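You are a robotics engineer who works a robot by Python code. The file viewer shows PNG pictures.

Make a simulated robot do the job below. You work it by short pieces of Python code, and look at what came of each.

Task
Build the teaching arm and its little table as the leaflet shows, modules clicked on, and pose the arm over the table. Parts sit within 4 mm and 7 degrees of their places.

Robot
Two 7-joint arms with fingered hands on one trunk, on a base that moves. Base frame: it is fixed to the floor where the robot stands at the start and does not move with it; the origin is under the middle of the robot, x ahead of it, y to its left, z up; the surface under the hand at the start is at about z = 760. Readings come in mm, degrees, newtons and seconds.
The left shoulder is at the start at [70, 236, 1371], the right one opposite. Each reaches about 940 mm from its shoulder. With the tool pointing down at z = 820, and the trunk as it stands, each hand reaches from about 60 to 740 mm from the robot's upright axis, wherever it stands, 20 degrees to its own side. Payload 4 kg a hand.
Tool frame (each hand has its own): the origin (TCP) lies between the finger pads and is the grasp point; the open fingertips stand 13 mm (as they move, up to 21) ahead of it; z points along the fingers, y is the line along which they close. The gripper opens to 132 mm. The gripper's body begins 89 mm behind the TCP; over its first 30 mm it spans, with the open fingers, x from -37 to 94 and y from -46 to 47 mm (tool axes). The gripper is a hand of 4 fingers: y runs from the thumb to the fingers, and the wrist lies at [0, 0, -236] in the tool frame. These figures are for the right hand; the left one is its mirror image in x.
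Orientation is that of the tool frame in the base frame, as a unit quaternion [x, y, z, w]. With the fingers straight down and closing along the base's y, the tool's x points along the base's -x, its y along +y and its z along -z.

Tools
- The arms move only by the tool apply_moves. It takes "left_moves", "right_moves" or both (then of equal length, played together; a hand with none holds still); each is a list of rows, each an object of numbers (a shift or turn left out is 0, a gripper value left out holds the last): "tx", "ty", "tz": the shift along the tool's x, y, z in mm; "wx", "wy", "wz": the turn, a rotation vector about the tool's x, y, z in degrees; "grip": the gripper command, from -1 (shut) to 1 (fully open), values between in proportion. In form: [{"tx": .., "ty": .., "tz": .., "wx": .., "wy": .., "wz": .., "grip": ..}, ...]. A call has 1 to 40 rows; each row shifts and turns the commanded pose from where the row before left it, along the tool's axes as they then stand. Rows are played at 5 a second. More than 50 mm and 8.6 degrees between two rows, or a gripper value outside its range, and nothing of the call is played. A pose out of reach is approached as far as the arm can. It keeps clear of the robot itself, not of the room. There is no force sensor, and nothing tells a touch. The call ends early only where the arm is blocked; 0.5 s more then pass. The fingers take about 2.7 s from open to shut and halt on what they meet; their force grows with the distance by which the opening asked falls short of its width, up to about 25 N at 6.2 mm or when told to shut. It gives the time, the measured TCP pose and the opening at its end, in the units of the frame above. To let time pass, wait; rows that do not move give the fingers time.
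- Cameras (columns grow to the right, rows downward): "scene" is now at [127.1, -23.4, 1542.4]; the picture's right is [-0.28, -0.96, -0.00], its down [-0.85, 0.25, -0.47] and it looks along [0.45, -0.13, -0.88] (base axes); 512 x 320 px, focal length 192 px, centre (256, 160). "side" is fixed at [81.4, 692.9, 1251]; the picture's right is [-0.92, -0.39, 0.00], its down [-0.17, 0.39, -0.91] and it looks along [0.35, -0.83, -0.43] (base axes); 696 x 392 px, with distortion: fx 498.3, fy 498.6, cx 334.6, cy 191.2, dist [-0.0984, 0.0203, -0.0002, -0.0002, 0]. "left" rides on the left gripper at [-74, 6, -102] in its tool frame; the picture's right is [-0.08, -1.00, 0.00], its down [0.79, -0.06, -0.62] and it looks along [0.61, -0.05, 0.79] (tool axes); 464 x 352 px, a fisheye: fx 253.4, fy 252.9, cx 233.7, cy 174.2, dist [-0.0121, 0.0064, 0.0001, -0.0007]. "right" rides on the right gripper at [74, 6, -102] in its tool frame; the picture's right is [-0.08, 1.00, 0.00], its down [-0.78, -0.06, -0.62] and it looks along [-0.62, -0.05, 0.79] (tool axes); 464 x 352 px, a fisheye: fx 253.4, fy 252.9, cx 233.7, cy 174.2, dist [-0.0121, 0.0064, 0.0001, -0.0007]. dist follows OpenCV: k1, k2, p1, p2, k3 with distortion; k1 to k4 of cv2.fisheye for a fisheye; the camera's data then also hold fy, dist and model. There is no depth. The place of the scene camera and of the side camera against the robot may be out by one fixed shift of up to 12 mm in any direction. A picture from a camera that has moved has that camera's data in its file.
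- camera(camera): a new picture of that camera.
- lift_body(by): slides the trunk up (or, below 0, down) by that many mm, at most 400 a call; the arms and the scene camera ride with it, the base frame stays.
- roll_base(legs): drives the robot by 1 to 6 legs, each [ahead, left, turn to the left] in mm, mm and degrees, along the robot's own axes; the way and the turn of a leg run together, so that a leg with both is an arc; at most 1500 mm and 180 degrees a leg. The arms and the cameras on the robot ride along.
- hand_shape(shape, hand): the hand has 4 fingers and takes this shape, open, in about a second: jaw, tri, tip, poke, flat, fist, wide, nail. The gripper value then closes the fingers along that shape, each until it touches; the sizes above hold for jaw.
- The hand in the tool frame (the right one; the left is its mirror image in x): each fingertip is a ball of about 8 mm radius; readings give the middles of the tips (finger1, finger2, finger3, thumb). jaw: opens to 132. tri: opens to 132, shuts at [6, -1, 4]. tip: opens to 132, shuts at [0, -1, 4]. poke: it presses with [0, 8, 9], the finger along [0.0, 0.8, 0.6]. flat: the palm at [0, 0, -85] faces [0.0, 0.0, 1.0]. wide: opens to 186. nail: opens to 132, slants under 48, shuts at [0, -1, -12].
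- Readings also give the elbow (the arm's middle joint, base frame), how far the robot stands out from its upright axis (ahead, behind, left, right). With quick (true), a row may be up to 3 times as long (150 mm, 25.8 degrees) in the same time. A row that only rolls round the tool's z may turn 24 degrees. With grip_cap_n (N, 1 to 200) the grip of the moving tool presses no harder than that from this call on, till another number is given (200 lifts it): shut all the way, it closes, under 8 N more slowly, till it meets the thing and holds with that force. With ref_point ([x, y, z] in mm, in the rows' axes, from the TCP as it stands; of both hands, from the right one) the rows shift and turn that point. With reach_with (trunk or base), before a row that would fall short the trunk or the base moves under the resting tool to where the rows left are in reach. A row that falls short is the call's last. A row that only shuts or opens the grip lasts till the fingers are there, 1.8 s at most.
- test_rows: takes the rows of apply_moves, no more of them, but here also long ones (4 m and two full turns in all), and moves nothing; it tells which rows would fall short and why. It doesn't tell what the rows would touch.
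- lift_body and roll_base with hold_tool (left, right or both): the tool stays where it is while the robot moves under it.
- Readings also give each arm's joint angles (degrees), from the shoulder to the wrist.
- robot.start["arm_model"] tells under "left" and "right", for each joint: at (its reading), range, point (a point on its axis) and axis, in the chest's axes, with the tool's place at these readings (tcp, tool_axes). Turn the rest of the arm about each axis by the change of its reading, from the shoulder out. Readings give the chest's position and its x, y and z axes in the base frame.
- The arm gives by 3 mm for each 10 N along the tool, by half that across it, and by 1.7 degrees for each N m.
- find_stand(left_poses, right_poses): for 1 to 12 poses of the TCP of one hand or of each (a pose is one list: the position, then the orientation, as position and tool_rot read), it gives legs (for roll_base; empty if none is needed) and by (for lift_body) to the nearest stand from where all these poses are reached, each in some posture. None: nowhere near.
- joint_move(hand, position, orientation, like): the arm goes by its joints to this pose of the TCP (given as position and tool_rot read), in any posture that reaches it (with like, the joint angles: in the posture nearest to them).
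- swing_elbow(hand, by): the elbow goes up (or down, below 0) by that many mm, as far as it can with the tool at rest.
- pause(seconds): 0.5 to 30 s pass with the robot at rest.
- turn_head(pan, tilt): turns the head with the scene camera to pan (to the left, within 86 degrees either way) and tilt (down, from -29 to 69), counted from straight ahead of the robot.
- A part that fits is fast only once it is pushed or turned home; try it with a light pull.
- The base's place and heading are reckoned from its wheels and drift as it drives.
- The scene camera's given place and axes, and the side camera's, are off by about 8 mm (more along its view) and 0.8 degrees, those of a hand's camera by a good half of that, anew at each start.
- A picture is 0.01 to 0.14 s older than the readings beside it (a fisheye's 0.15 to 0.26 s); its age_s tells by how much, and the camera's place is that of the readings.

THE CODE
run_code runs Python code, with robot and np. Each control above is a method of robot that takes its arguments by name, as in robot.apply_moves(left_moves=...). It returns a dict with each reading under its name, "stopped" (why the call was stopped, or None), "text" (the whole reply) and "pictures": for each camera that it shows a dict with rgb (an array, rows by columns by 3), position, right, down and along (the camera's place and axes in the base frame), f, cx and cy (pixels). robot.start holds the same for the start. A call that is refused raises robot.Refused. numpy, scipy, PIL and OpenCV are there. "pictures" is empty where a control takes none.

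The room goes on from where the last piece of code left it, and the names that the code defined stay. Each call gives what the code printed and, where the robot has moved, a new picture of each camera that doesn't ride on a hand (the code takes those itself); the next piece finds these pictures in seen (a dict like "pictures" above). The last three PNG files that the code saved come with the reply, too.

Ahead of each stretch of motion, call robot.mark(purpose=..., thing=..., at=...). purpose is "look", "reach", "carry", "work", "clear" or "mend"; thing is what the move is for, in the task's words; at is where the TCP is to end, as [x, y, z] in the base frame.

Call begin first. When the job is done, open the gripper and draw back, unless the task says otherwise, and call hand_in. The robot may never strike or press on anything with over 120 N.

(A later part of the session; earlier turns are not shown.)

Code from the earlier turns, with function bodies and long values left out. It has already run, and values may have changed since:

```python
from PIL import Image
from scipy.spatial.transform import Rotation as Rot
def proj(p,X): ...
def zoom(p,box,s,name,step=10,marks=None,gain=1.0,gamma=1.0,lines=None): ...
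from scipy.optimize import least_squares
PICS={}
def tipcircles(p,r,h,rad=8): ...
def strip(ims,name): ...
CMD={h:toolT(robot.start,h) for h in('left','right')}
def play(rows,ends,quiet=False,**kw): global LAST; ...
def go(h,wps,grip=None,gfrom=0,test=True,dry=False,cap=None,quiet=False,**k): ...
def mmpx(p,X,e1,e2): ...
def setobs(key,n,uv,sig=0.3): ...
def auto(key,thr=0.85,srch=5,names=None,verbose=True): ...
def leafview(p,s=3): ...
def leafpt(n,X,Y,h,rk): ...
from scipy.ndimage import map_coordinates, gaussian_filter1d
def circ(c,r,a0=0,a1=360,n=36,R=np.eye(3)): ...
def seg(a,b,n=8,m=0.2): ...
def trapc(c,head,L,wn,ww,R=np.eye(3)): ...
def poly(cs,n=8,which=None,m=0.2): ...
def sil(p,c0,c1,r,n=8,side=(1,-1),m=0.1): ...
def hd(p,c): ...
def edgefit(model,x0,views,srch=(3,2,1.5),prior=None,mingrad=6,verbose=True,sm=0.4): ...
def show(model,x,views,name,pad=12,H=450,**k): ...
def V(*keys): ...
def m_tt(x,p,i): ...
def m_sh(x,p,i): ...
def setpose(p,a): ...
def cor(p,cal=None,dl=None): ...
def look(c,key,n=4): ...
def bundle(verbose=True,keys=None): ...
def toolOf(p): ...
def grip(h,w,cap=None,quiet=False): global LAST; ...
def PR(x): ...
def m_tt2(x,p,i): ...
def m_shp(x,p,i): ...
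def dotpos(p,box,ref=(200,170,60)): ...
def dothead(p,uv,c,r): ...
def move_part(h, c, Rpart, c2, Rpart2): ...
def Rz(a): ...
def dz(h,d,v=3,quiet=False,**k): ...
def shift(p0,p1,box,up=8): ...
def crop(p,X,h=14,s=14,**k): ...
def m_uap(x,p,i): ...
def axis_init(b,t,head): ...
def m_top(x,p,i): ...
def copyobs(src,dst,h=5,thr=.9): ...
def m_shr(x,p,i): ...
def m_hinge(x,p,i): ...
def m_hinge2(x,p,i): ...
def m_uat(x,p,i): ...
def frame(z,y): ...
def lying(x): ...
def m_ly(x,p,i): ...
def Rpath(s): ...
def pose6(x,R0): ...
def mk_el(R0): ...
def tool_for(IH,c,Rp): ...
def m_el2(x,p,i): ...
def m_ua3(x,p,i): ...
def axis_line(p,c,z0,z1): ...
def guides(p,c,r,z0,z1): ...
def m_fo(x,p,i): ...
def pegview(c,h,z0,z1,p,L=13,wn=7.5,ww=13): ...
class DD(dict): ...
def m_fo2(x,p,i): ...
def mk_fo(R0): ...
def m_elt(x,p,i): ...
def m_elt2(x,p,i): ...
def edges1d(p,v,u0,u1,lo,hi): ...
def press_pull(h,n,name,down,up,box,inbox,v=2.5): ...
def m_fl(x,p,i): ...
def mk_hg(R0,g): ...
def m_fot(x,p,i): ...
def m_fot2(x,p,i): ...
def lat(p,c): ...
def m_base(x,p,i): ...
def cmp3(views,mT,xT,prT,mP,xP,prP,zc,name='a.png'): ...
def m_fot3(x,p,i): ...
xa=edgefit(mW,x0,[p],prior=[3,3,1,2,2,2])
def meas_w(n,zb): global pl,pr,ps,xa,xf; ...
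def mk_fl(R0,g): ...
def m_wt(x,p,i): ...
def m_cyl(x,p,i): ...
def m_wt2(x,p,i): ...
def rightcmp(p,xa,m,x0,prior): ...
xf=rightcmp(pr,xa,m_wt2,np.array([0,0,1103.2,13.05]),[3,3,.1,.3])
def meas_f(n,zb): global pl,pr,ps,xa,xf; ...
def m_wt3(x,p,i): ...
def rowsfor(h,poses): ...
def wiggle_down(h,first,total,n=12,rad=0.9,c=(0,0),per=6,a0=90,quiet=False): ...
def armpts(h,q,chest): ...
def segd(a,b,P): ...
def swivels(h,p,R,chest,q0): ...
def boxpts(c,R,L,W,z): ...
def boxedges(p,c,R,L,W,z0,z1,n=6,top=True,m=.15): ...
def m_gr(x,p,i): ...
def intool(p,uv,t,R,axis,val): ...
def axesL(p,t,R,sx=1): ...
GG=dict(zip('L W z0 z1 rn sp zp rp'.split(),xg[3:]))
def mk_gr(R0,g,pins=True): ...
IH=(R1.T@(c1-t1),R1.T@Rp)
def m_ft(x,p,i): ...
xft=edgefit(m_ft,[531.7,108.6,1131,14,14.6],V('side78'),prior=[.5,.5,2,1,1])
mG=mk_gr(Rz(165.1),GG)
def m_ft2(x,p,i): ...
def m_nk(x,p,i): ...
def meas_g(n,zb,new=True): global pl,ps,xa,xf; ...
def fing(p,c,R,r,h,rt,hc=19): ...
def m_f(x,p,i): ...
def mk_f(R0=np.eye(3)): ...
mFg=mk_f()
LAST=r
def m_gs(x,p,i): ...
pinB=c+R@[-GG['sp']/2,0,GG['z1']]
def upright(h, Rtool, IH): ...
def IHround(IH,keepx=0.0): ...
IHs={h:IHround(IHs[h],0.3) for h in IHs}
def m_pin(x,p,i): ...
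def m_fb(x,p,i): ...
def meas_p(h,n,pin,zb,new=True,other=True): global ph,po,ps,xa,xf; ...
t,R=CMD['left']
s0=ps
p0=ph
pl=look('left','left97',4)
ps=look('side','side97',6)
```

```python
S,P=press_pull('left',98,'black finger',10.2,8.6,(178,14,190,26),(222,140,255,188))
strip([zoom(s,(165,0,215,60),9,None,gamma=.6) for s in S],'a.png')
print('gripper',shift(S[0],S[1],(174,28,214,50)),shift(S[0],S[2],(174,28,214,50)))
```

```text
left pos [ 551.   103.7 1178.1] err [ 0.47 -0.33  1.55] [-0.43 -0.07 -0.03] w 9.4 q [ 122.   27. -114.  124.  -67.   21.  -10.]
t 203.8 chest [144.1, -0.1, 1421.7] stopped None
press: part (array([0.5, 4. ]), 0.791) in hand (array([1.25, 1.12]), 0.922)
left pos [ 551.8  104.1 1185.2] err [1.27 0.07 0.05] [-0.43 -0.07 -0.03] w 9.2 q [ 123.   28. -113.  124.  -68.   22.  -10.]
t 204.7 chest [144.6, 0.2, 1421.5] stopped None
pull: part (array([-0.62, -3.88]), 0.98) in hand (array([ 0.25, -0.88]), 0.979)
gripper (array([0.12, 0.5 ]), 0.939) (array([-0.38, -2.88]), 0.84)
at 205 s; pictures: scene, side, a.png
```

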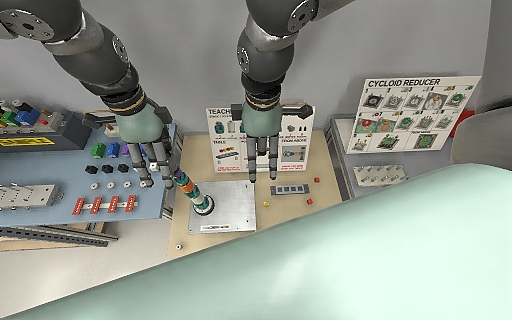

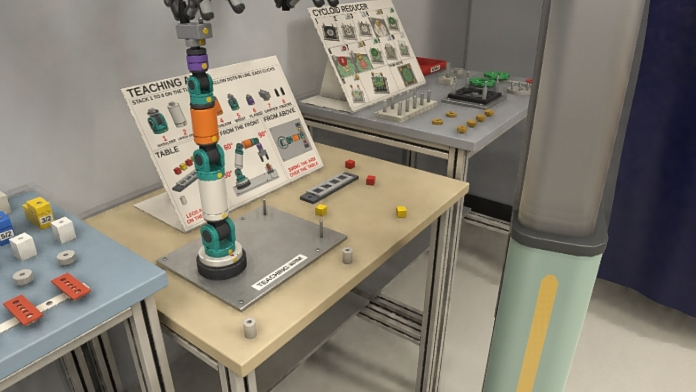

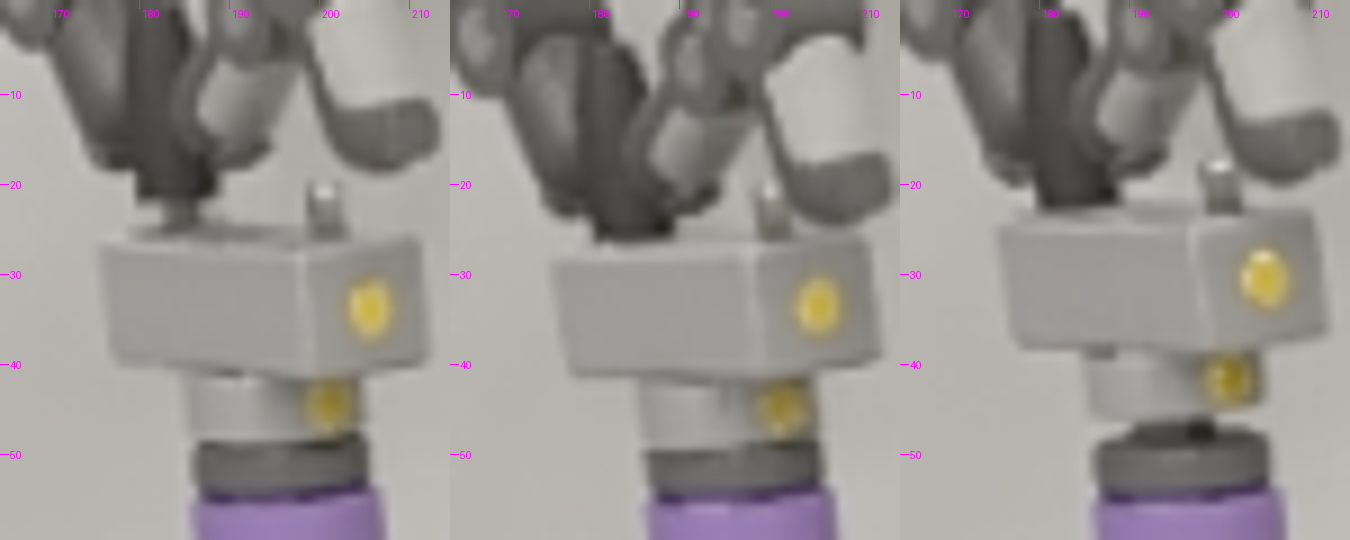

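```python
ks=['side87','side88','side89','side91','side92','side95','side98','side99','side100']
ref=PICS['side88']
for k in ks:
    p=V(k)[0]; xn=edgefit(m_nk,[532.2,108.9,1132.7 if k!='side100' else 1137,13.8],[p],prior=[2,2,3,.3],srch=(1.5,1,1),verbose=False)
    print(k,xn,'block',shift(ref,p,(177,32,200,47))[0],'flange',shift(ref,p,(186,55,210,71))[0],'wrist',shift(ref,p,(188,78,214,104))[0])
strip([zoom(V(k)[0],(180,36,212,60),6,None,gamma=.6) for k in ks],'a.png')
for a,b in [('side73','side78'),('side72','side78'),('side72','side100'),('side58','side60'),('side56','side60'),('side56','side100')]:
    print(a,b,'flange',shift(PICS[a],PICS[b],(194,55,208,70)),'wrist',shift(PICS[a],PICS[b],(192,92,213,104)),'forearm',shift(PICS[a],PICS[b],(188,108,220,146)))
```

```text
side87 [ 532.35  109.   1132.56   13.78] block [0.   0.12] flange [-0.12  0.  ] wrist [-0.12 -0.12]
side88 [ 532.09  108.85 1132.5    13.82] block [0. 0.] flange [0. 0.] wrist [0. 0.]
side89 [ 532.13  108.86 1132.59   13.8 ] block [0.12 0.  ] flange [0. 0.] wrist [0. 0.]
side91 [ 532.27  108.92 1133.83   13.81] block [ 0.12 -1.  ] flange [-0.12  0.  ] wrist [-0.12  0.  ]
side92 [ 532.29  108.94 1133.78   13.81] block [ 0.25 -1.  ] flange [-0.12  0.  ] wrist [-0.12  0.  ]
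side95 [ 532.29  108.94 1133.84   13.81] block [ 0.25 -0.88] flange [-0.12  0.  ] wrist [-0.12  0.  ]
side98 [ 532.3   108.93 1133.81   13.8 ] block [ 0.25 -0.88] flange [-0.12  0.  ] wrist [-0.12  0.  ]
side99 [ 531.91  108.7  1132.86   13.82] block [ 0.62 -0.12] flange [0.25 0.  ] wrist [0.12 0.  ]
side100 [ 532.01  108.75 1137.02   13.8 ] block [ 0.   -3.25] flange [0. 0.] wrist [0. 0.]
side73 side78 flange (array([-0.12,  0.  ]), 0.872) wrist (array([-0.12,  0.  ]), 0.961) forearm (array([0., 0.]), 0.97)
side72 side78 flange (array([-0.12, -0.12]), 0.858) wrist (array([-0.12,  0.  ]), 0.973) forearm (array([0., 0.]), 0.975)
side72 side100 flange (array([-0.38, -0.12]), 0.829) wrist (array([-0.12, -0.12]), 0.962) forearm (array([0., 0.]), 0.986)
side58 side60 flange (array([0.12, 0.62]), 0.879) wrist (array([0., 0.]), 0.92) forearm (array([0.12, 0.  ]), 0.988)
side56 side60 flange (array([0.38, 0.38]), 0.911) wrist (array([ 0.12, -0.12]), 0.923) forearm (array([0.25, 0.  ]), 0.983)
side56 side100 flange (array([-2.38,  4.  ]), 0.53) wrist (array([ 0.12, -0.12]), 0.907) forearm (array([ 0.12, -0.12]), 0.979)
at 205 s; pictures: a.png
```

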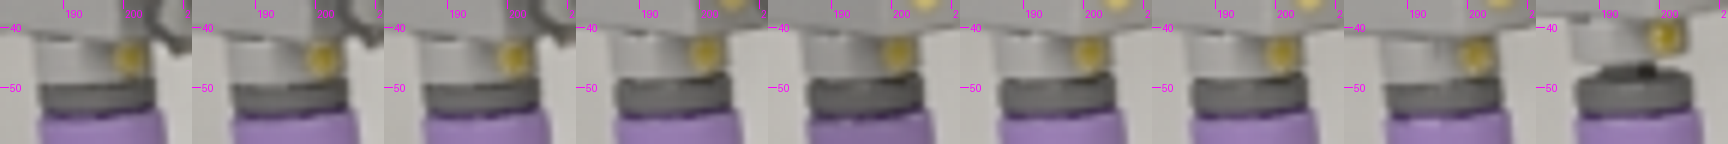

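```python
t,R=CMD['left']
robot.mark(purpose='mend',thing='gripper module came unclicked: take it by its ends to press it home again',at=[531.6,110.3,1156.6])
dz('left',-3.4,v=3)
s=look('side','side101',6); xn=edgefit(m_nk,[532.2,108.9,1134,13.8],[s],prior=[2,2,3,.3],srch=(1.5,1,1))
grip('left',68,quiet=True)
s=look('side','side102',6); xn=edgefit(m_nk,[532.2,108.9,1134,13.8],[s],prior=[2,2,3,.3],srch=(1.5,1,1))
Rg=Rz(165.1)@IH[1].T; tg=np.array([531.6,110.3,1156.6+xn[2]-1133.8]); t,R=CMD['left']
r=go('left',[(np.r_[tg[:2]+[0,1],t[2]-3],Rg),(tg,Rg)],v=9,w=4,rnd=4)
pl=look('left','left103',6); ps=look('side','side103',6); auto('left103',verbose=False); bundle(False); pl,ps=V('left103','side103')
t,R=toolOf(pl); c=t+R@IH[0]; Rp=R@IH[1]; x0=np.r_[c,np.degrees(Rot.from_matrix(Rp@Rz(165.1).T).as_rotvec())]
strip([zoom(pl,(140,90,340,230),4,None,gamma=.7,lines=[proj(pl,a) for a,b in mG(x0,pl,0)]),zoom(ps,(165,0,225,60),9,None,gamma=.6)],'a.png')
```

```text
left pos [ 550.   103.5 1180. ] err [-0.53 -0.53 -1.75] [-0.41  0.09  0.06] w 9.2 q [ 122.   28. -113.  124.  -67.   22.  -10.]
t 205.4 chest [144.7, 0.2, 1421.6] stopped None
[ 532.2   108.9  1133.96   13.79] med res px 0.02 n 23
[ 531.78  108.54 1134.03   13.76] med res px 0.20 n 18
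left pos [ 531.9  111.3 1156.1] err [ 0.3   1.   -0.73] [-0.18  0.05 -0.12] w 70.3 q [ 120.   34. -115.  131.  -63.   15.   -8.]
t 211.8 chest [144.4, 0.6, 1421.0] stopped None
at 216 s; pictures: scene, side, a.png
```

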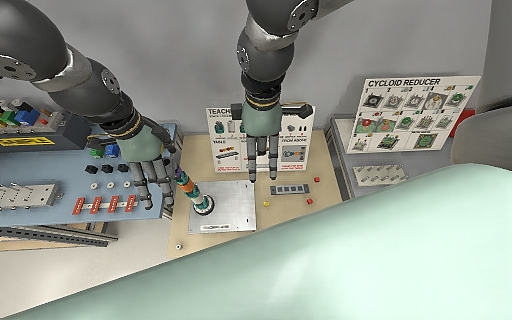

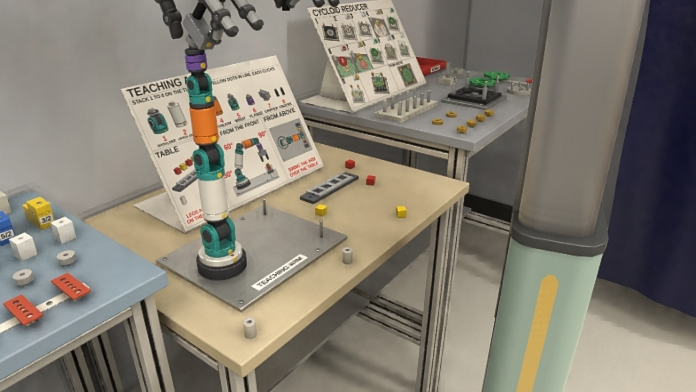

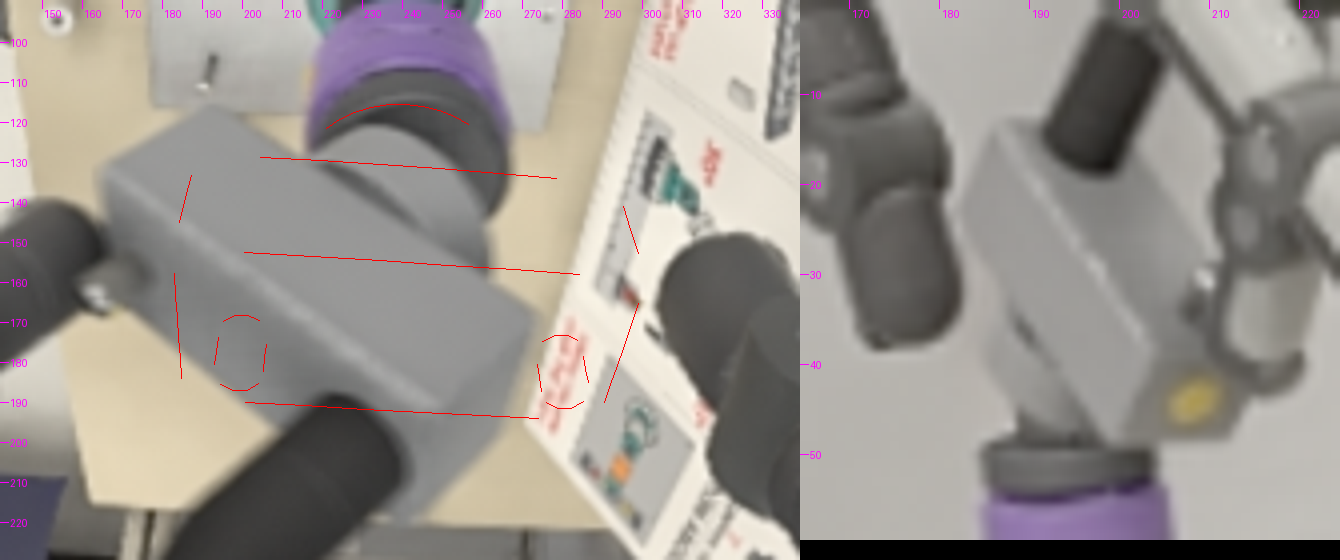

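```python
pl=look('left','left104',8); ps=look('side','side104',10); pr=look('right','right104',10); auto('left104',verbose=False); auto('right104',verbose=False); bundle(False); pl,ps,pr=V('left104','side104','right104')
print(shift(PICS['side103'],ps,(182,8,212,48)),shift(PICS['left103'],pl,(170,130,270,200)))
Image.fromarray(np.asarray(pl['rgb'],np.uint8)).resize((928,704),Image.BICUBIC).save('a.png')
strip([zoom(ps,(160,0,235,80),10,None,gamma=.6),crop(pr,(525,110,1145),40,10,gamma=.6)],'b.png')
strip([zoom(V(k)[0],(160,0,235,60),7,None,gamma=.6) for k in ('side101','side102')],'c.png')
print(LAST['left_fingertips'])
```

```text
(array([0., 0.]), 0.989) (array([2.62, 0.88]), 0.977)
[[-22.9, 103.2, -11.8], [-0.6, 44.3, 4.7], [23.6, 101.0, -9.8], [-0.9, -43.0, 4.0]]
at 219 s; pictures: a.png, b.png, c.png
```

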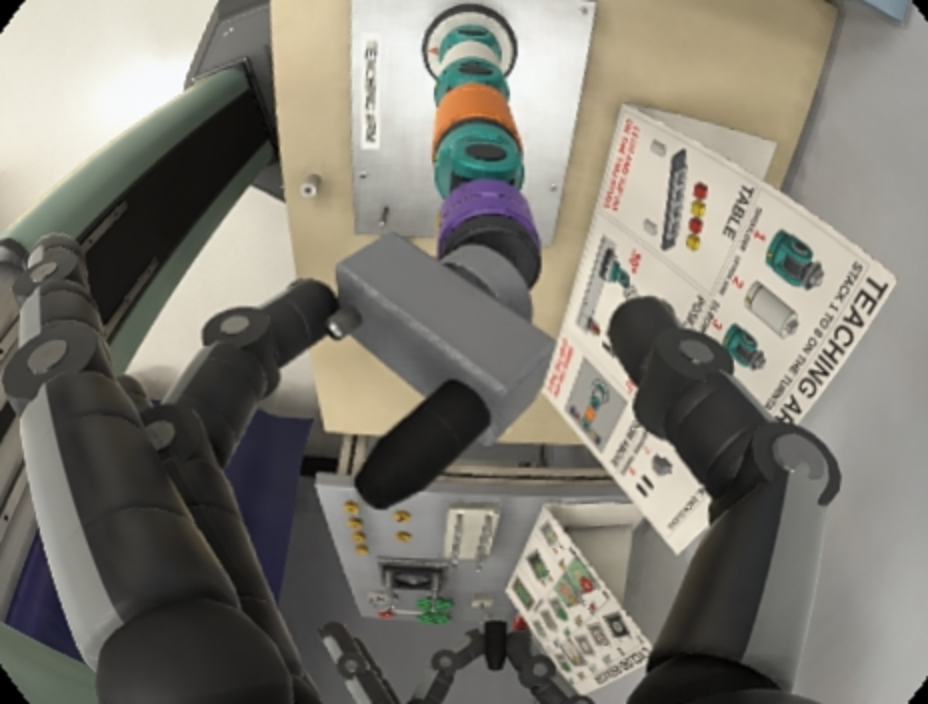

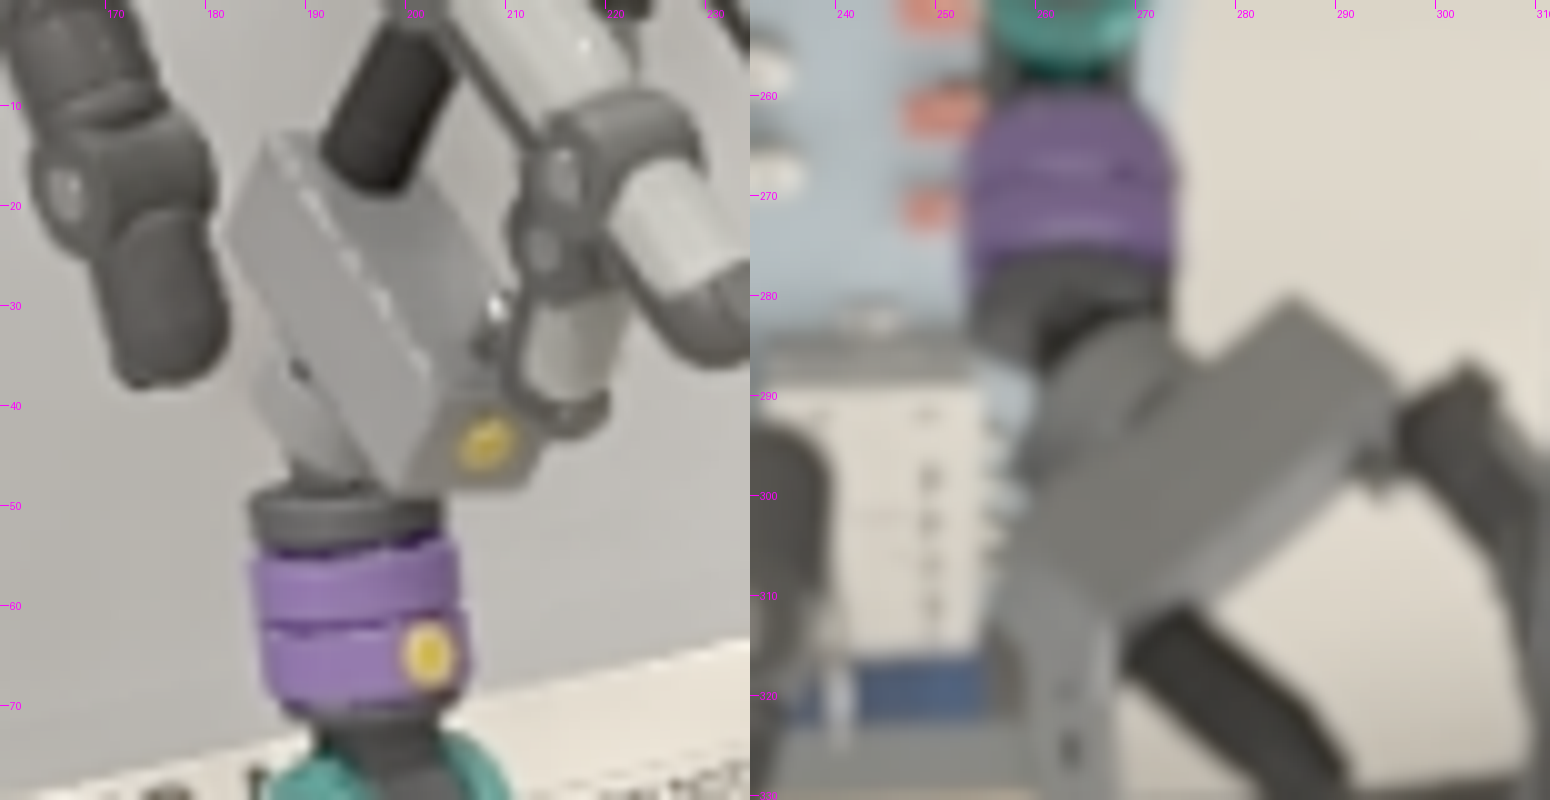

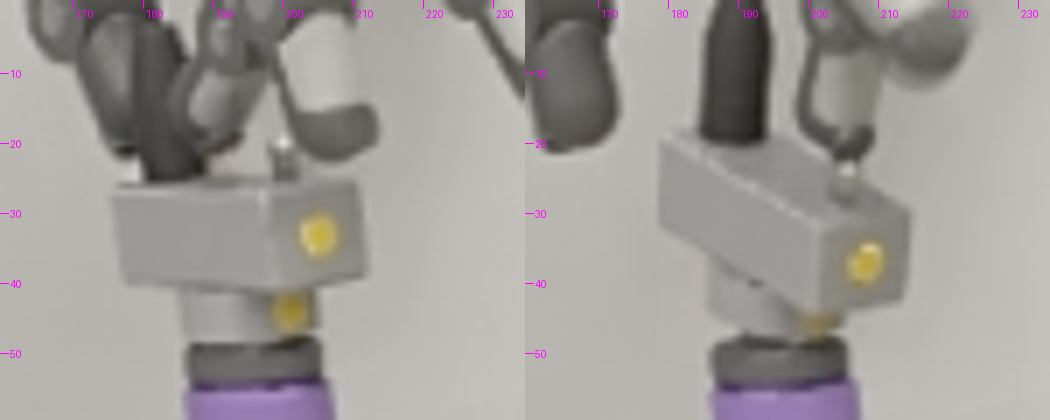

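```python
g=GG
def lp(c,R,v): return c+R@np.array(v,float)
L2,W2=g['L']/2,g['W']/2
corr=[(pl,(168.3,132.7),(L2,W2*-1,g['z1'])),(pl,(194.5,116),(L2,-W2,g['z0'])),(pl,(274.5,169),(-L2,-W2,g['z0'])),(pl,(250.5,196),(-L2,-W2,g['z1'])),
      (ps,(181.3,23.3),(-L2,-W2,g['z0'])),(ps,(186.8,12.3),(-L2,-W2,g['z1'])),(ps,(198.7,48.8),(L2,-W2,g['z0'])),(ps,(203.3,39),(L2,-W2,g['z1'])),(ps,(211.3,48.5),(L2,W2,g['z0'])),
      (pr,(285.8,279.8),(L2,W2,g['z0'])),(pr,(296.3,288.8),(L2,W2,g['z1'])),(pr,(256.5,303),(-L2,W2,g['z0'])),(pr,(267.8,312.5),(-L2,W2,g['z1']))]
def f(x):
    c,R=pose6(x,Rz(165.1)); return np.concatenate([proj(p,lp(c,R,v))[0]-np.array(uv)-(x[6:8] if p is pr else x[8:10] if p is pl else 0) for p,uv,v in corr]+[x[6:10]*.3])
s=least_squares(f,[530,109,1140,-9,-36,0,0,0,0,0]); xT=s.x; print(xT,np.round(s.fun,1))
cT,RT=pose6(xT,Rz(165.1)); Q=Rz(165.1); print(Q.T@RT, np.degrees(Rot.from_matrix(Q.T@RT).as_rotvec()))
def wire(c,R):
    T=boxpts(c,R,g['L'],g['W'],g['z1']); B=boxpts(c,R,g['L'],g['W'],g['z0'])
    return [np.array(T+[T[0]]),np.array(B+[B[0]]),circ(c,g['rn'],0,359,30,R)[0]]+[np.array([T[i],B[i]]) for i in range(4)]+[np.array([lp(c,R,(s_*18,0,29)),lp(c,R,(s_*18,0,38 if s_>0 else 58))]) for s_ in (1,-1)]
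xs2=edgefit(m_ft,np.r_[534.5,108,xft[2:]],[ps],prior=[3,.5,.3,.1,.1],srch=(2,1.5,1))
t,R=toolOf(pl); tips=[t+R@np.array(f_) for f_ in LAST['left_fingertips']]
O=np.array([532,108.8,1132.]); loc=lambda X:np.round(Q.T@(X-O),1)
print('flange top',loc(xs2[:3]),'module bottom',loc(cT),'neck front edge',loc(lp(cT,RT,(14,0,0))),'neck back edge',loc(lp(cT,RT,(-14,0,0))),'com',loc(lp(cT,RT,(-2.1,0,19.6))))
for n,v in dict(frontTop=(L2,0,g['z1']),frontBot=(L2,0,g['z0']),backTop=(-L2,0,g['z1']),backBot=(-L2,0,g['z0']),pinTip=(18,0,38),fingTip=(-18,0,58)).items(): print(n,loc(lp(cT,RT,v)))
print('finger',loc(tips[1]),'thumb',loc(tips[3]),'finger in module',RT.T@(tips[1]-cT),'tool',loc(t),loc(CMD['left'][0]))
strip([zoom(pl,(130,90,340,260),4,None,gamma=.7,lines=[proj(pl,a)+xT[8:10]*-1 for a in wire(cT,RT)]+tipcircles(pl,LAST,'left')),zoom(ps,(160,0,235,80),8,None,gamma=.6,lines=[proj(ps,a) for a in wire(cT,RT)]+tipcircles(ps,LAST,'left'))],'a.png')
```

```text
[ 535.63  107.31 1141.03   -2.97  -40.67   -3.23   -1.42   -1.59    1.21    1.2 ] [-1.5 -0.2 -0.1 -0.6  1.7  1.2 -0.1 -0.2  0.1 -0.4 -0.3  0.6 -0.   0.6  0.9  0.6  0.8  0.8  0.4 -0.3  0.8 -1.1 -0.6  0.6 -0.9  0.8 -0.4 -0.5  0.4
  0.4]
[[ 0.76  0.01  0.64]
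 [-0.1   0.99  0.1 ]
 [-0.64 -0.14  0.76]] [-7.59 40.06 -3.23]
[ 535.6   108.02 1131.95   13.88   14.73] med res px 0.13 n 28
flange top [-3.7 -0.2 -0.1] module bottom [-3.9  0.5  9. ] neck front edge [ 6.8 -0.8  0.1] neck back edge [-14.6   1.9  18. ] com [ 7.1  2.7 25.2]
frontTop [34.4  1.  14.7]
frontBot [22.6 -0.9  0.8]
backTop [-4.7  5.9 47.3]
backBot [-16.5   4.1  33.5]
pinTip [34.4  2.7 26.3]
fingTip [19.8  8.2 64.4]
finger [45.  -1.4 19.7] thumb [-42.2  -2.5  20.3] finger in module [30.77 -3.05 39.45] tool [ 0.7 -1.6 24.4] [ 0.8 -1.3 24.8]
at 219 s; pictures: a.png
```

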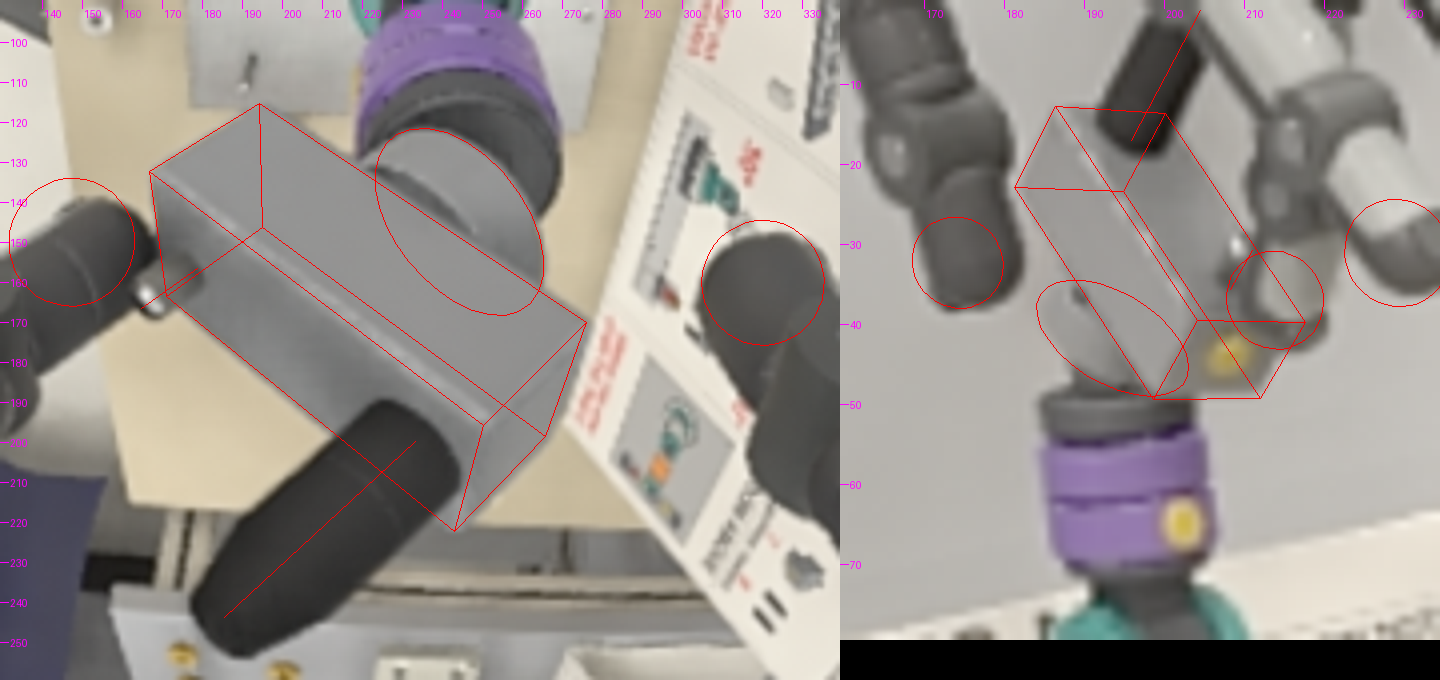

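```python
t,R=CMD['left']; A=Q[:,0]
r0=np.array([38.2,19.7]); P=[]
for th in np.radians([1.5,3.5,6,8.5,11,13]):
    d=np.array([r0[0]*np.cos(th)-r0[1]*np.sin(th),r0[0]*np.sin(th)+r0[1]*np.cos(th)])-r0
    P.append((t+A*d[0]+[0,0,d[1]],R))
robot.mark(purpose='mend',thing='rock the tipped gripper module back onto its peg',at=[float(v) for v in P[-1][0]])
r=play(*rowsfor('left',P))
def look3(n):
    global pl,ps,pr
    look('left','left%d'%n,5); look('side','side%d'%n,8); look('right','right%d'%n,8); auto('left%d'%n,verbose=False); auto('right%d'%n,verbose=False); bundle(False); pl,ps,pr=V('left%d'%n,'side%d'%n,'right%d'%n)
    zoom(pl,(130,70,350,270),4,'a.png',gamma=.7)
    strip([zoom(ps,(160,0,235,80),10,None,gamma=.6),crop(pr,(525,110,1145),40,10,gamma=.6)],'b.png')
look3(105)
```

```text
left pos [ 536.8  109.  1165.1] err [-0.03  0.09  0.18] [-0.34  0.07 -0.05] w 68.9 q [ 121.   34. -114.  130.  -64.   16.   -9.]
t 220.1 chest [144.7, 0.4, 1421.0] stopped None
at 220 s; pictures: scene, side, a.png, b.png
```

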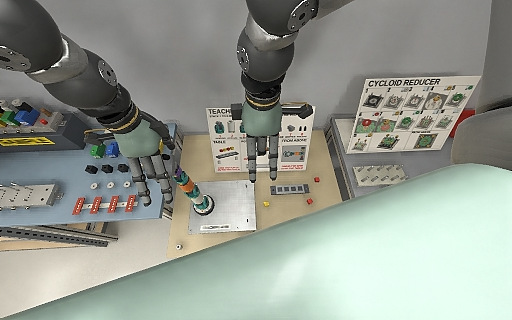

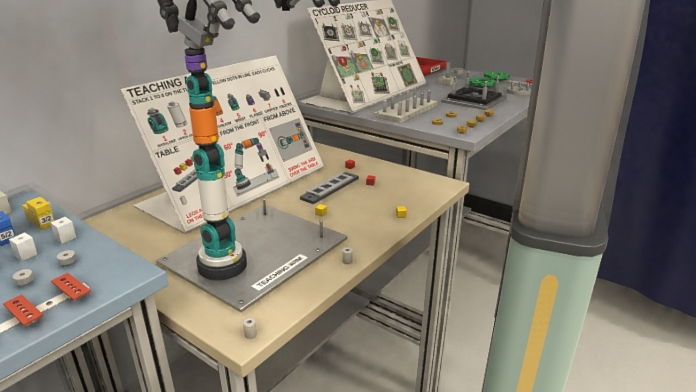

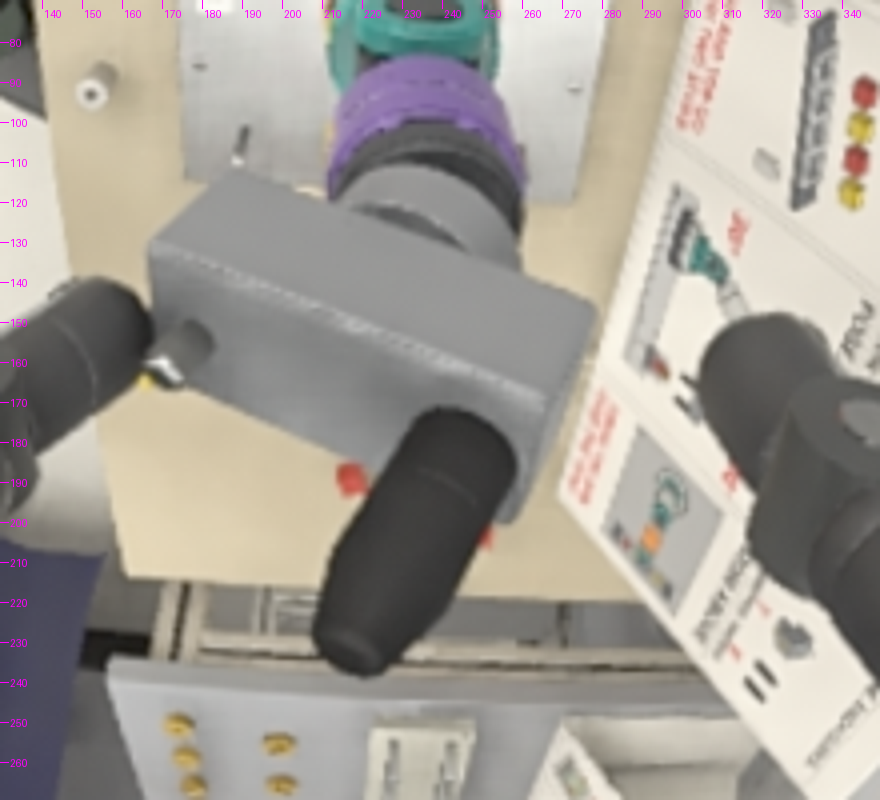

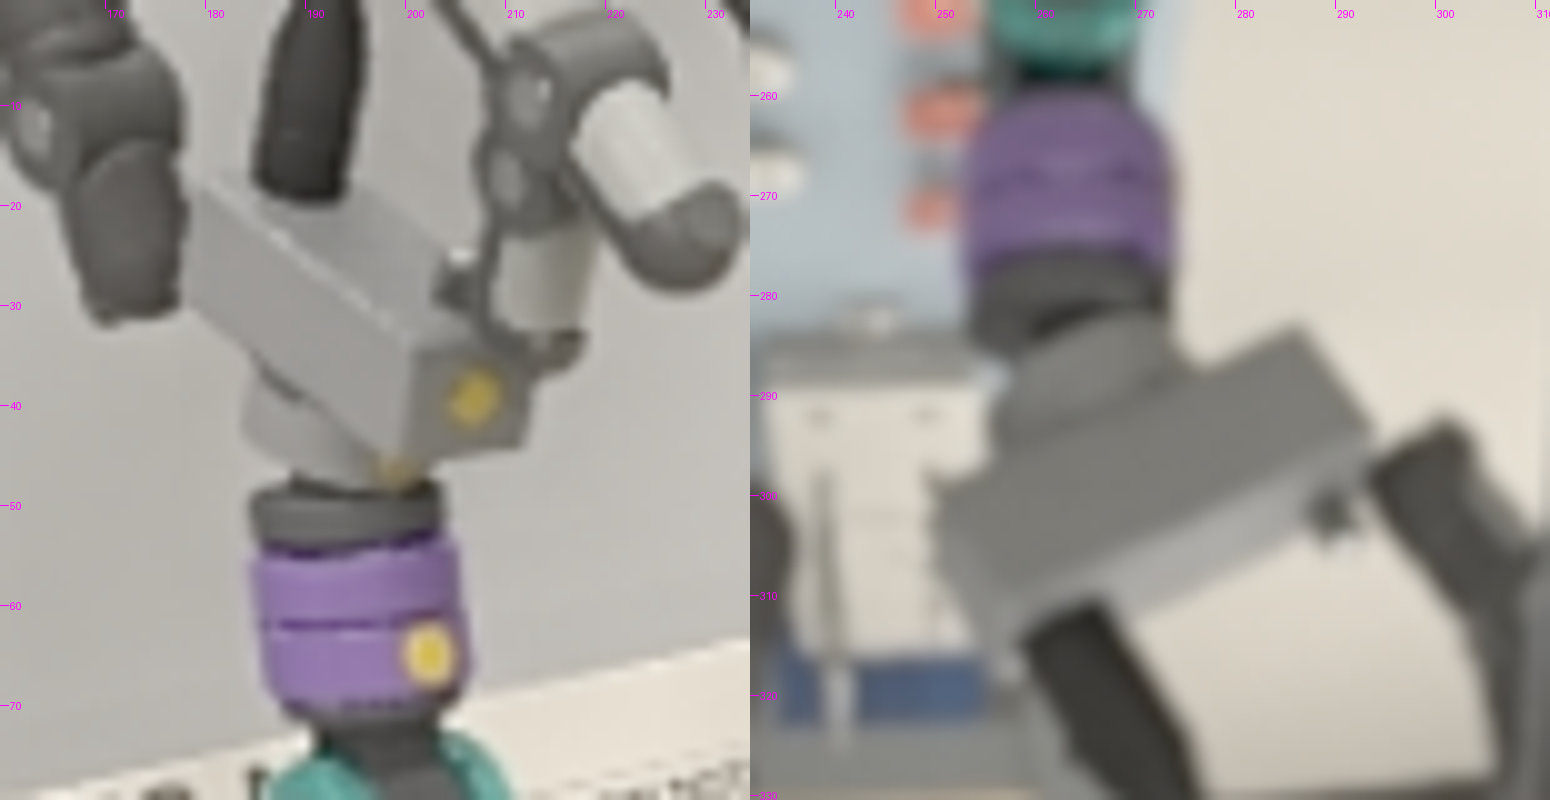

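```python
t,R=CMD['left']; th0=np.radians(13); rot2=lambda v,th:np.array([v[0]*np.cos(th)-v[1]*np.sin(th),v[0]*np.sin(th)+v[1]*np.cos(th)])
r1=rot2(r0,th0); P=[]
for k,th in enumerate(np.radians([1.5,3.5,6,8.5,11,12.5])):
    d=rot2(r1,th)*(1+0.012*(k+1))-r1; P.append((t+A*d[0]+[0,0,d[1]],R))
print(d)
r=play(*rowsfor('left',P)); look3(106)
```

```text
[-4.92  8.9 ]
left pos [ 543.3  108.6 1174. ] err [1.72 0.96 0.18] [-0.2  -0.11  0.05] w 67.5 q [ 122.   33. -114.  129.  -64.   18.  -10.]
t 221.6 chest [144.5, 0.5, 1421.0] stopped None
at 222 s; pictures: scene, side, a.png, b.png
```

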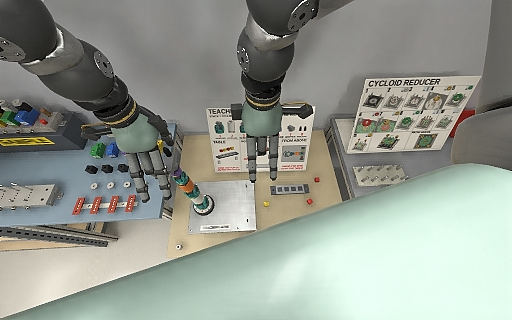

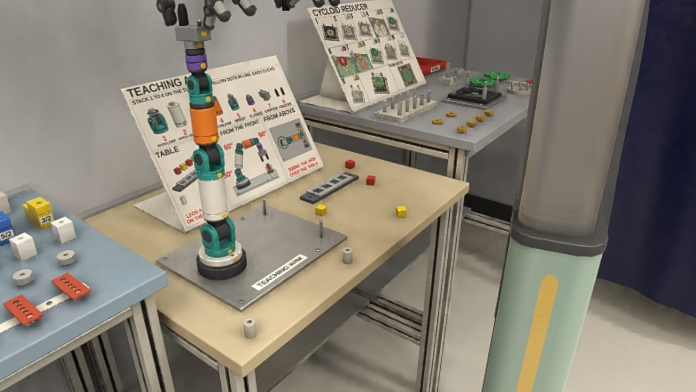

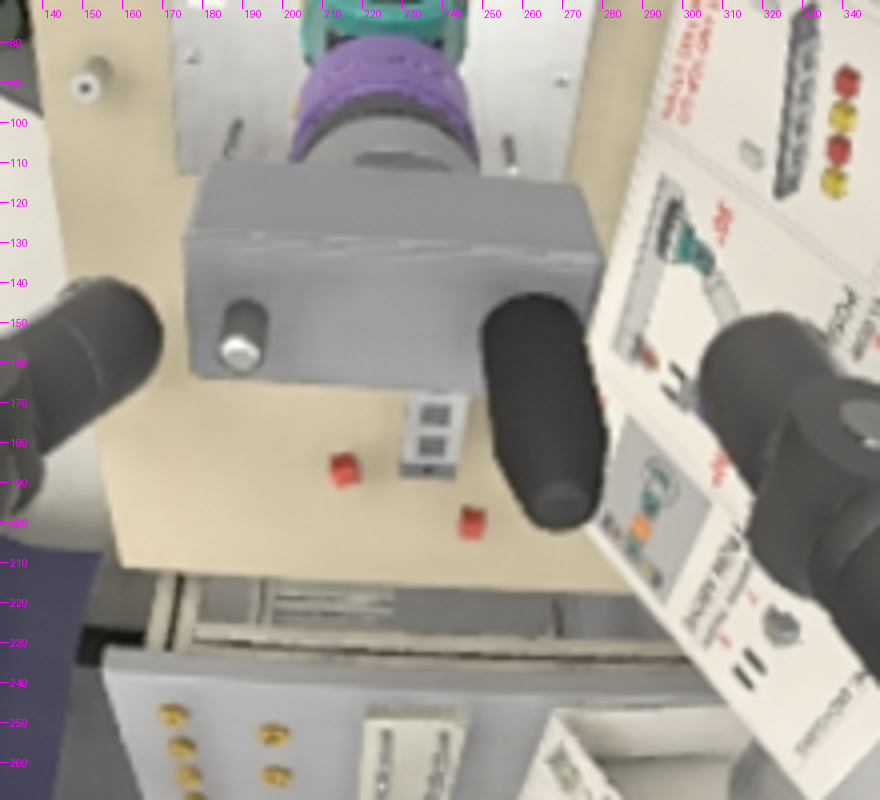

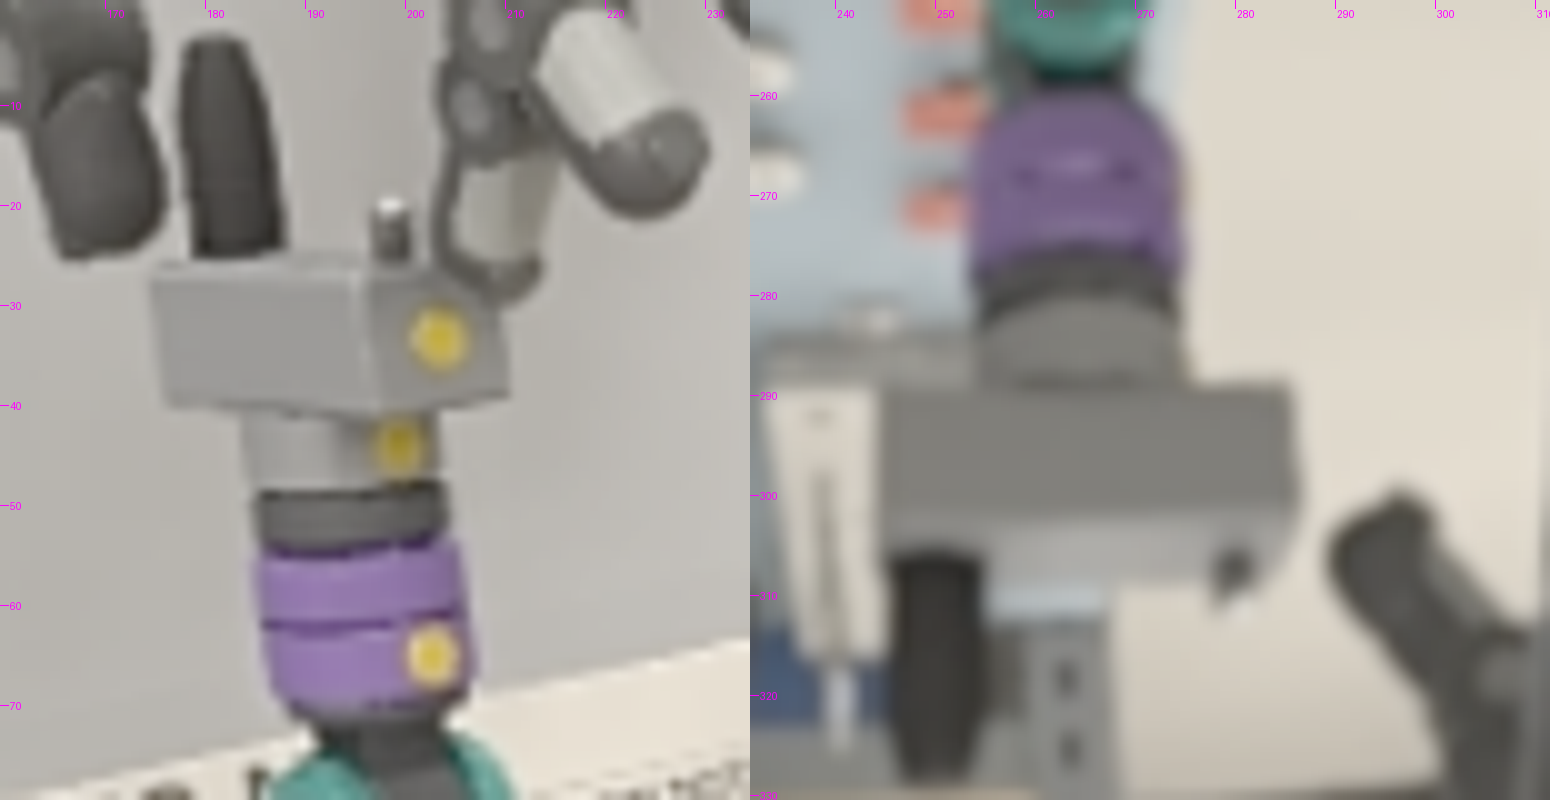

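```python
def m_gl(x,p,i):
    c,R=pose6(x,Rz(165.1)); g=GG; z=R[:,2]; T=boxpts(c,R,g['L'],g['W'],g['z1']); B=boxpts(c,R,g['L'],g['W'],g['z0']); a=hd(p,c)-165.1
    o=[seg(T[0],T[1],6,.15),seg(T[3],T[0],8,.15),seg(B[3],B[0],8,.1),seg(B[0],T[0],4,.2),seg(B[3],T[3],4,.2),seg(T[1],T[1]*.4+T[2]*.6,6,.1),circ(c+z*.4,g['rn'],a-40,a+40,10,R)]
    return o
t,R=toolOf(pl)
x0=np.array([535.3,108,1133.8,0,0,0]); 
def best_start(m,x0,p,rng=5):
    from scipy.ndimage import gaussian_gradient_magnitude
    G=np.sqrt(sum(gaussian_gradient_magnitude(np.asarray(p['rgb'],float)[...,k],.8)**2 for k in range(3))); best=None
    for dx in np.arange(-rng,rng+.1,.7):
        for dy in np.arange(-rng,rng+.1,.7):
            x=np.array(x0,float); x[:2]+=dx,dy; uv=proj(p,np.vstack([a for a,b in m(x,p,0)])); s=np.minimum(map_coordinates(G,[uv[:,1],uv[:,0]],order=1),12).mean()
            if best is None or s>best[0]: best=(s,x)
    return best[1]
x0=best_start(m_gl,x0,pl); xl=edgefit(m_gl,x0,[pl],prior=[3,3,1,.5,1,1.5],srch=(2,1.5,1))
c,Rp=pose6(xl,Rz(165.1)); print('grip point in tool',R.T@(c+Rp[:,2]*17.7-t))
xn=edgefit(m_nk,[534.5,108,1133.8,13.8],[ps],prior=[3,.5,3,.3],srch=(1.5,1,1))
show(m_gl,xl,[pl],'a.png',gamma=.7,H=700)
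e=t-CMD['left'][0]; print(e)
```

```text
[ 536.87  108.52 1134.07    0.08    0.2    -0.11] med res px 0.18 n 41
grip point in tool [-1.3   5.18 21.66]
[ 535.66  108.01 1133.66   13.8 ] med res px 0.08 n 23
[ 0.54  0.23 -0.37]
at 222 s; pictures: a.png
```

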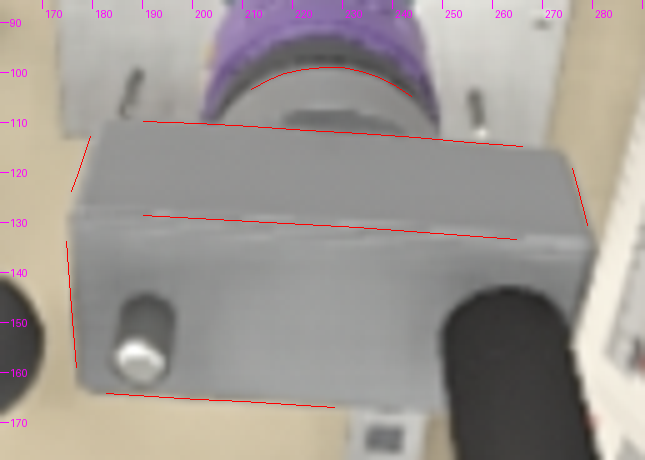

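```python
t,R=CMD['left']; d=np.array([-1.3,5.18,21.66])-[0.3,-1.6,3.8]; tg=t+R@d
robot.mark(purpose='mend',thing='take the gripper module by its ends',at=[float(v) for v in tg])
r=go('left',[(t+R@(d*[1,1,.15]),R),(tg,R)],v=6,rnd=3,ease=False,test=False)
pl=look('left','left107',6); ps=look('side','side107',6); auto('left107',verbose=False); bundle(False); pl,ps=V('left107','side107')
t,R=toolOf(pl); x0=best_start(m_gl,xl,pl,3); xl=edgefit(m_gl,x0,[pl],prior=[3,3,1,.5,1,1.5],srch=(2,1.5,1)); c,Rp=pose6(xl,Rz(165.1)); print('grip point in tool',R.T@(c+Rp[:,2]*17.7-t))
print('module moved',shift(PICS['side106'],ps,(178,40,204,70)))
zoom(pl,(130,90,350,250),4,'a.png',gamma=.7,lines=[proj(pl,a) for a,b in m_gl(xl,pl,0)])
```

```text
left pos [ 535.7  109.3 1155.9] err [ 0.7  -0.02  0.  ] [-0.2  -0.11  0.05] w 67.6 q [ 119.   34. -114.  130.  -63.   15.   -9.]
t 222.9 chest [144.6, 0.5, 1421.0] stopped None
[ 535.53  108.55 1133.87   -0.96    1.75   -0.61] med res px 0.24 n 45
grip point in tool [ 0.2  -1.22  4.72]
module moved (array([0., 0.]), 0.993)
at 223 s; pictures: scene, side, a.png
```

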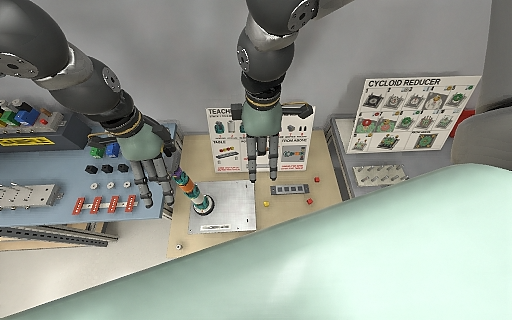

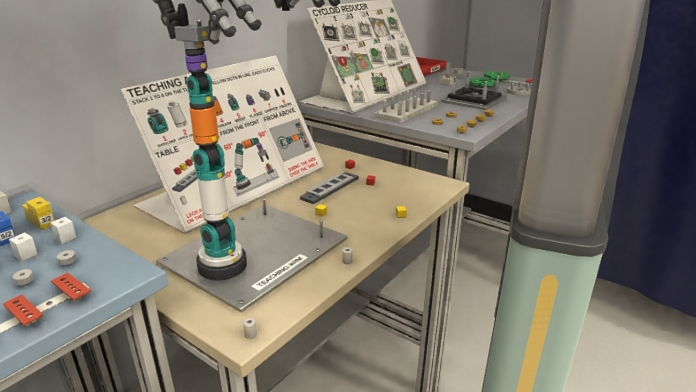

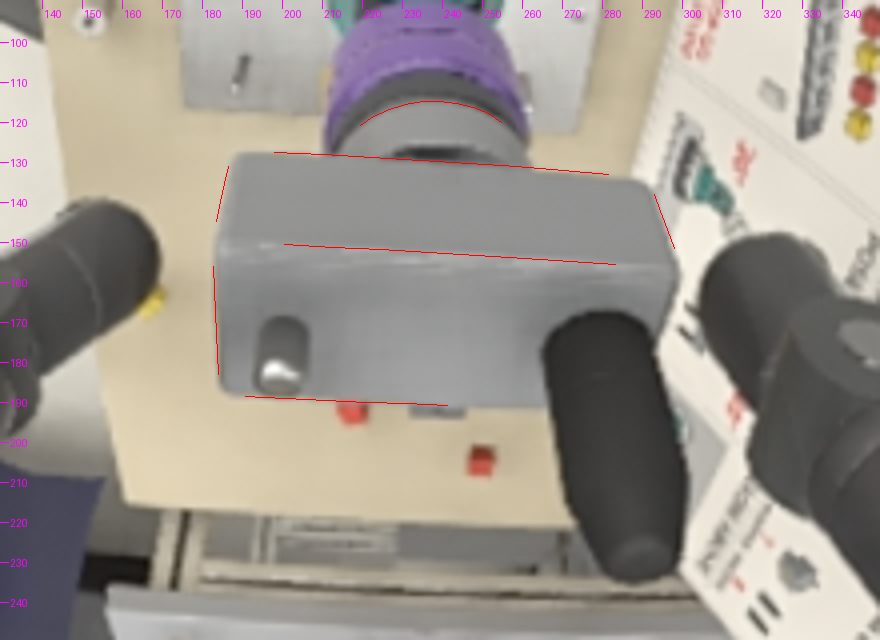

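```python
r=grip('left',43,cap=15)
s=look('side','side108',6); xn=edgefit(m_nk,[535.6,108,1133.8,13.8],[s],prior=[3,.5,3,.3],srch=(1.5,1,1))
S,P=press_pull('left',109,'gripper module',7.0,8.3,(178,30,200,50),(190,145,262,188))
strip([zoom(s,(170,10,225,75),8,None,gamma=.7) for s in S],'a.png')
for p in S: xn=edgefit(m_nk,[535.6,108,1133,13.8],[p],prior=[2,.5,3,.3],srch=(1.5,1,1))
```

```text
left pos [ 535.6  109.2 1155.9] err [ 0.6  -0.12  0.  ] [-0.2  -0.11  0.05] w 47.3 q [ 119.   34. -114.  130.  -63.   15.   -9.]
t 224.4 chest [144.5, 0.5, 1421.0] stopped None
[[-23.7, 90.0, -1.4], [-0.5, 30.9, 5.0], [23.2, 88.1, -1.6], [-0.4, -32.8, 3.4]]
[ 535.67  108.   1134.02   13.8 ] med res px 0.11 n 23
left pos [ 535.6  109.3 1152.7] err [ 0.6  -0.02  3.8 ] [-0.36 -0.1  -0.2 ] w 47.3 q [ 119.   34. -115.  130.  -63.   14.   -9.]
t 225.3 chest [143.4, 0.6, 1420.8] stopped None
press: part (array([0.  , 1.38]), 0.947) in hand (array([-0.12,  1.38]), 0.965)
left pos [ 535.2  110.6 1154.6] err [ 0.2   1.28 -2.6 ] [-0.25  0.14 -0.05] w 47.3 q [ 119.   33. -114.  130.  -64.   15.   -9.]
t 226.1 chest [144.4, -0.2, 1419.6] stopped None
pull: part (array([-0.12, -0.12]), 0.989) in hand (array([ 0.  , -1.38]), 0.967)
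[ 535.68  108.   1133.99   13.79] med res px 0.10 n 23
[ 535.65  108.01 1132.3    13.8 ] med res px 0.10 n 23
[ 535.81  108.01 1132.32   13.81] med res px 0.10 n 24
at 226 s; pictures: scene, side, a.png
```

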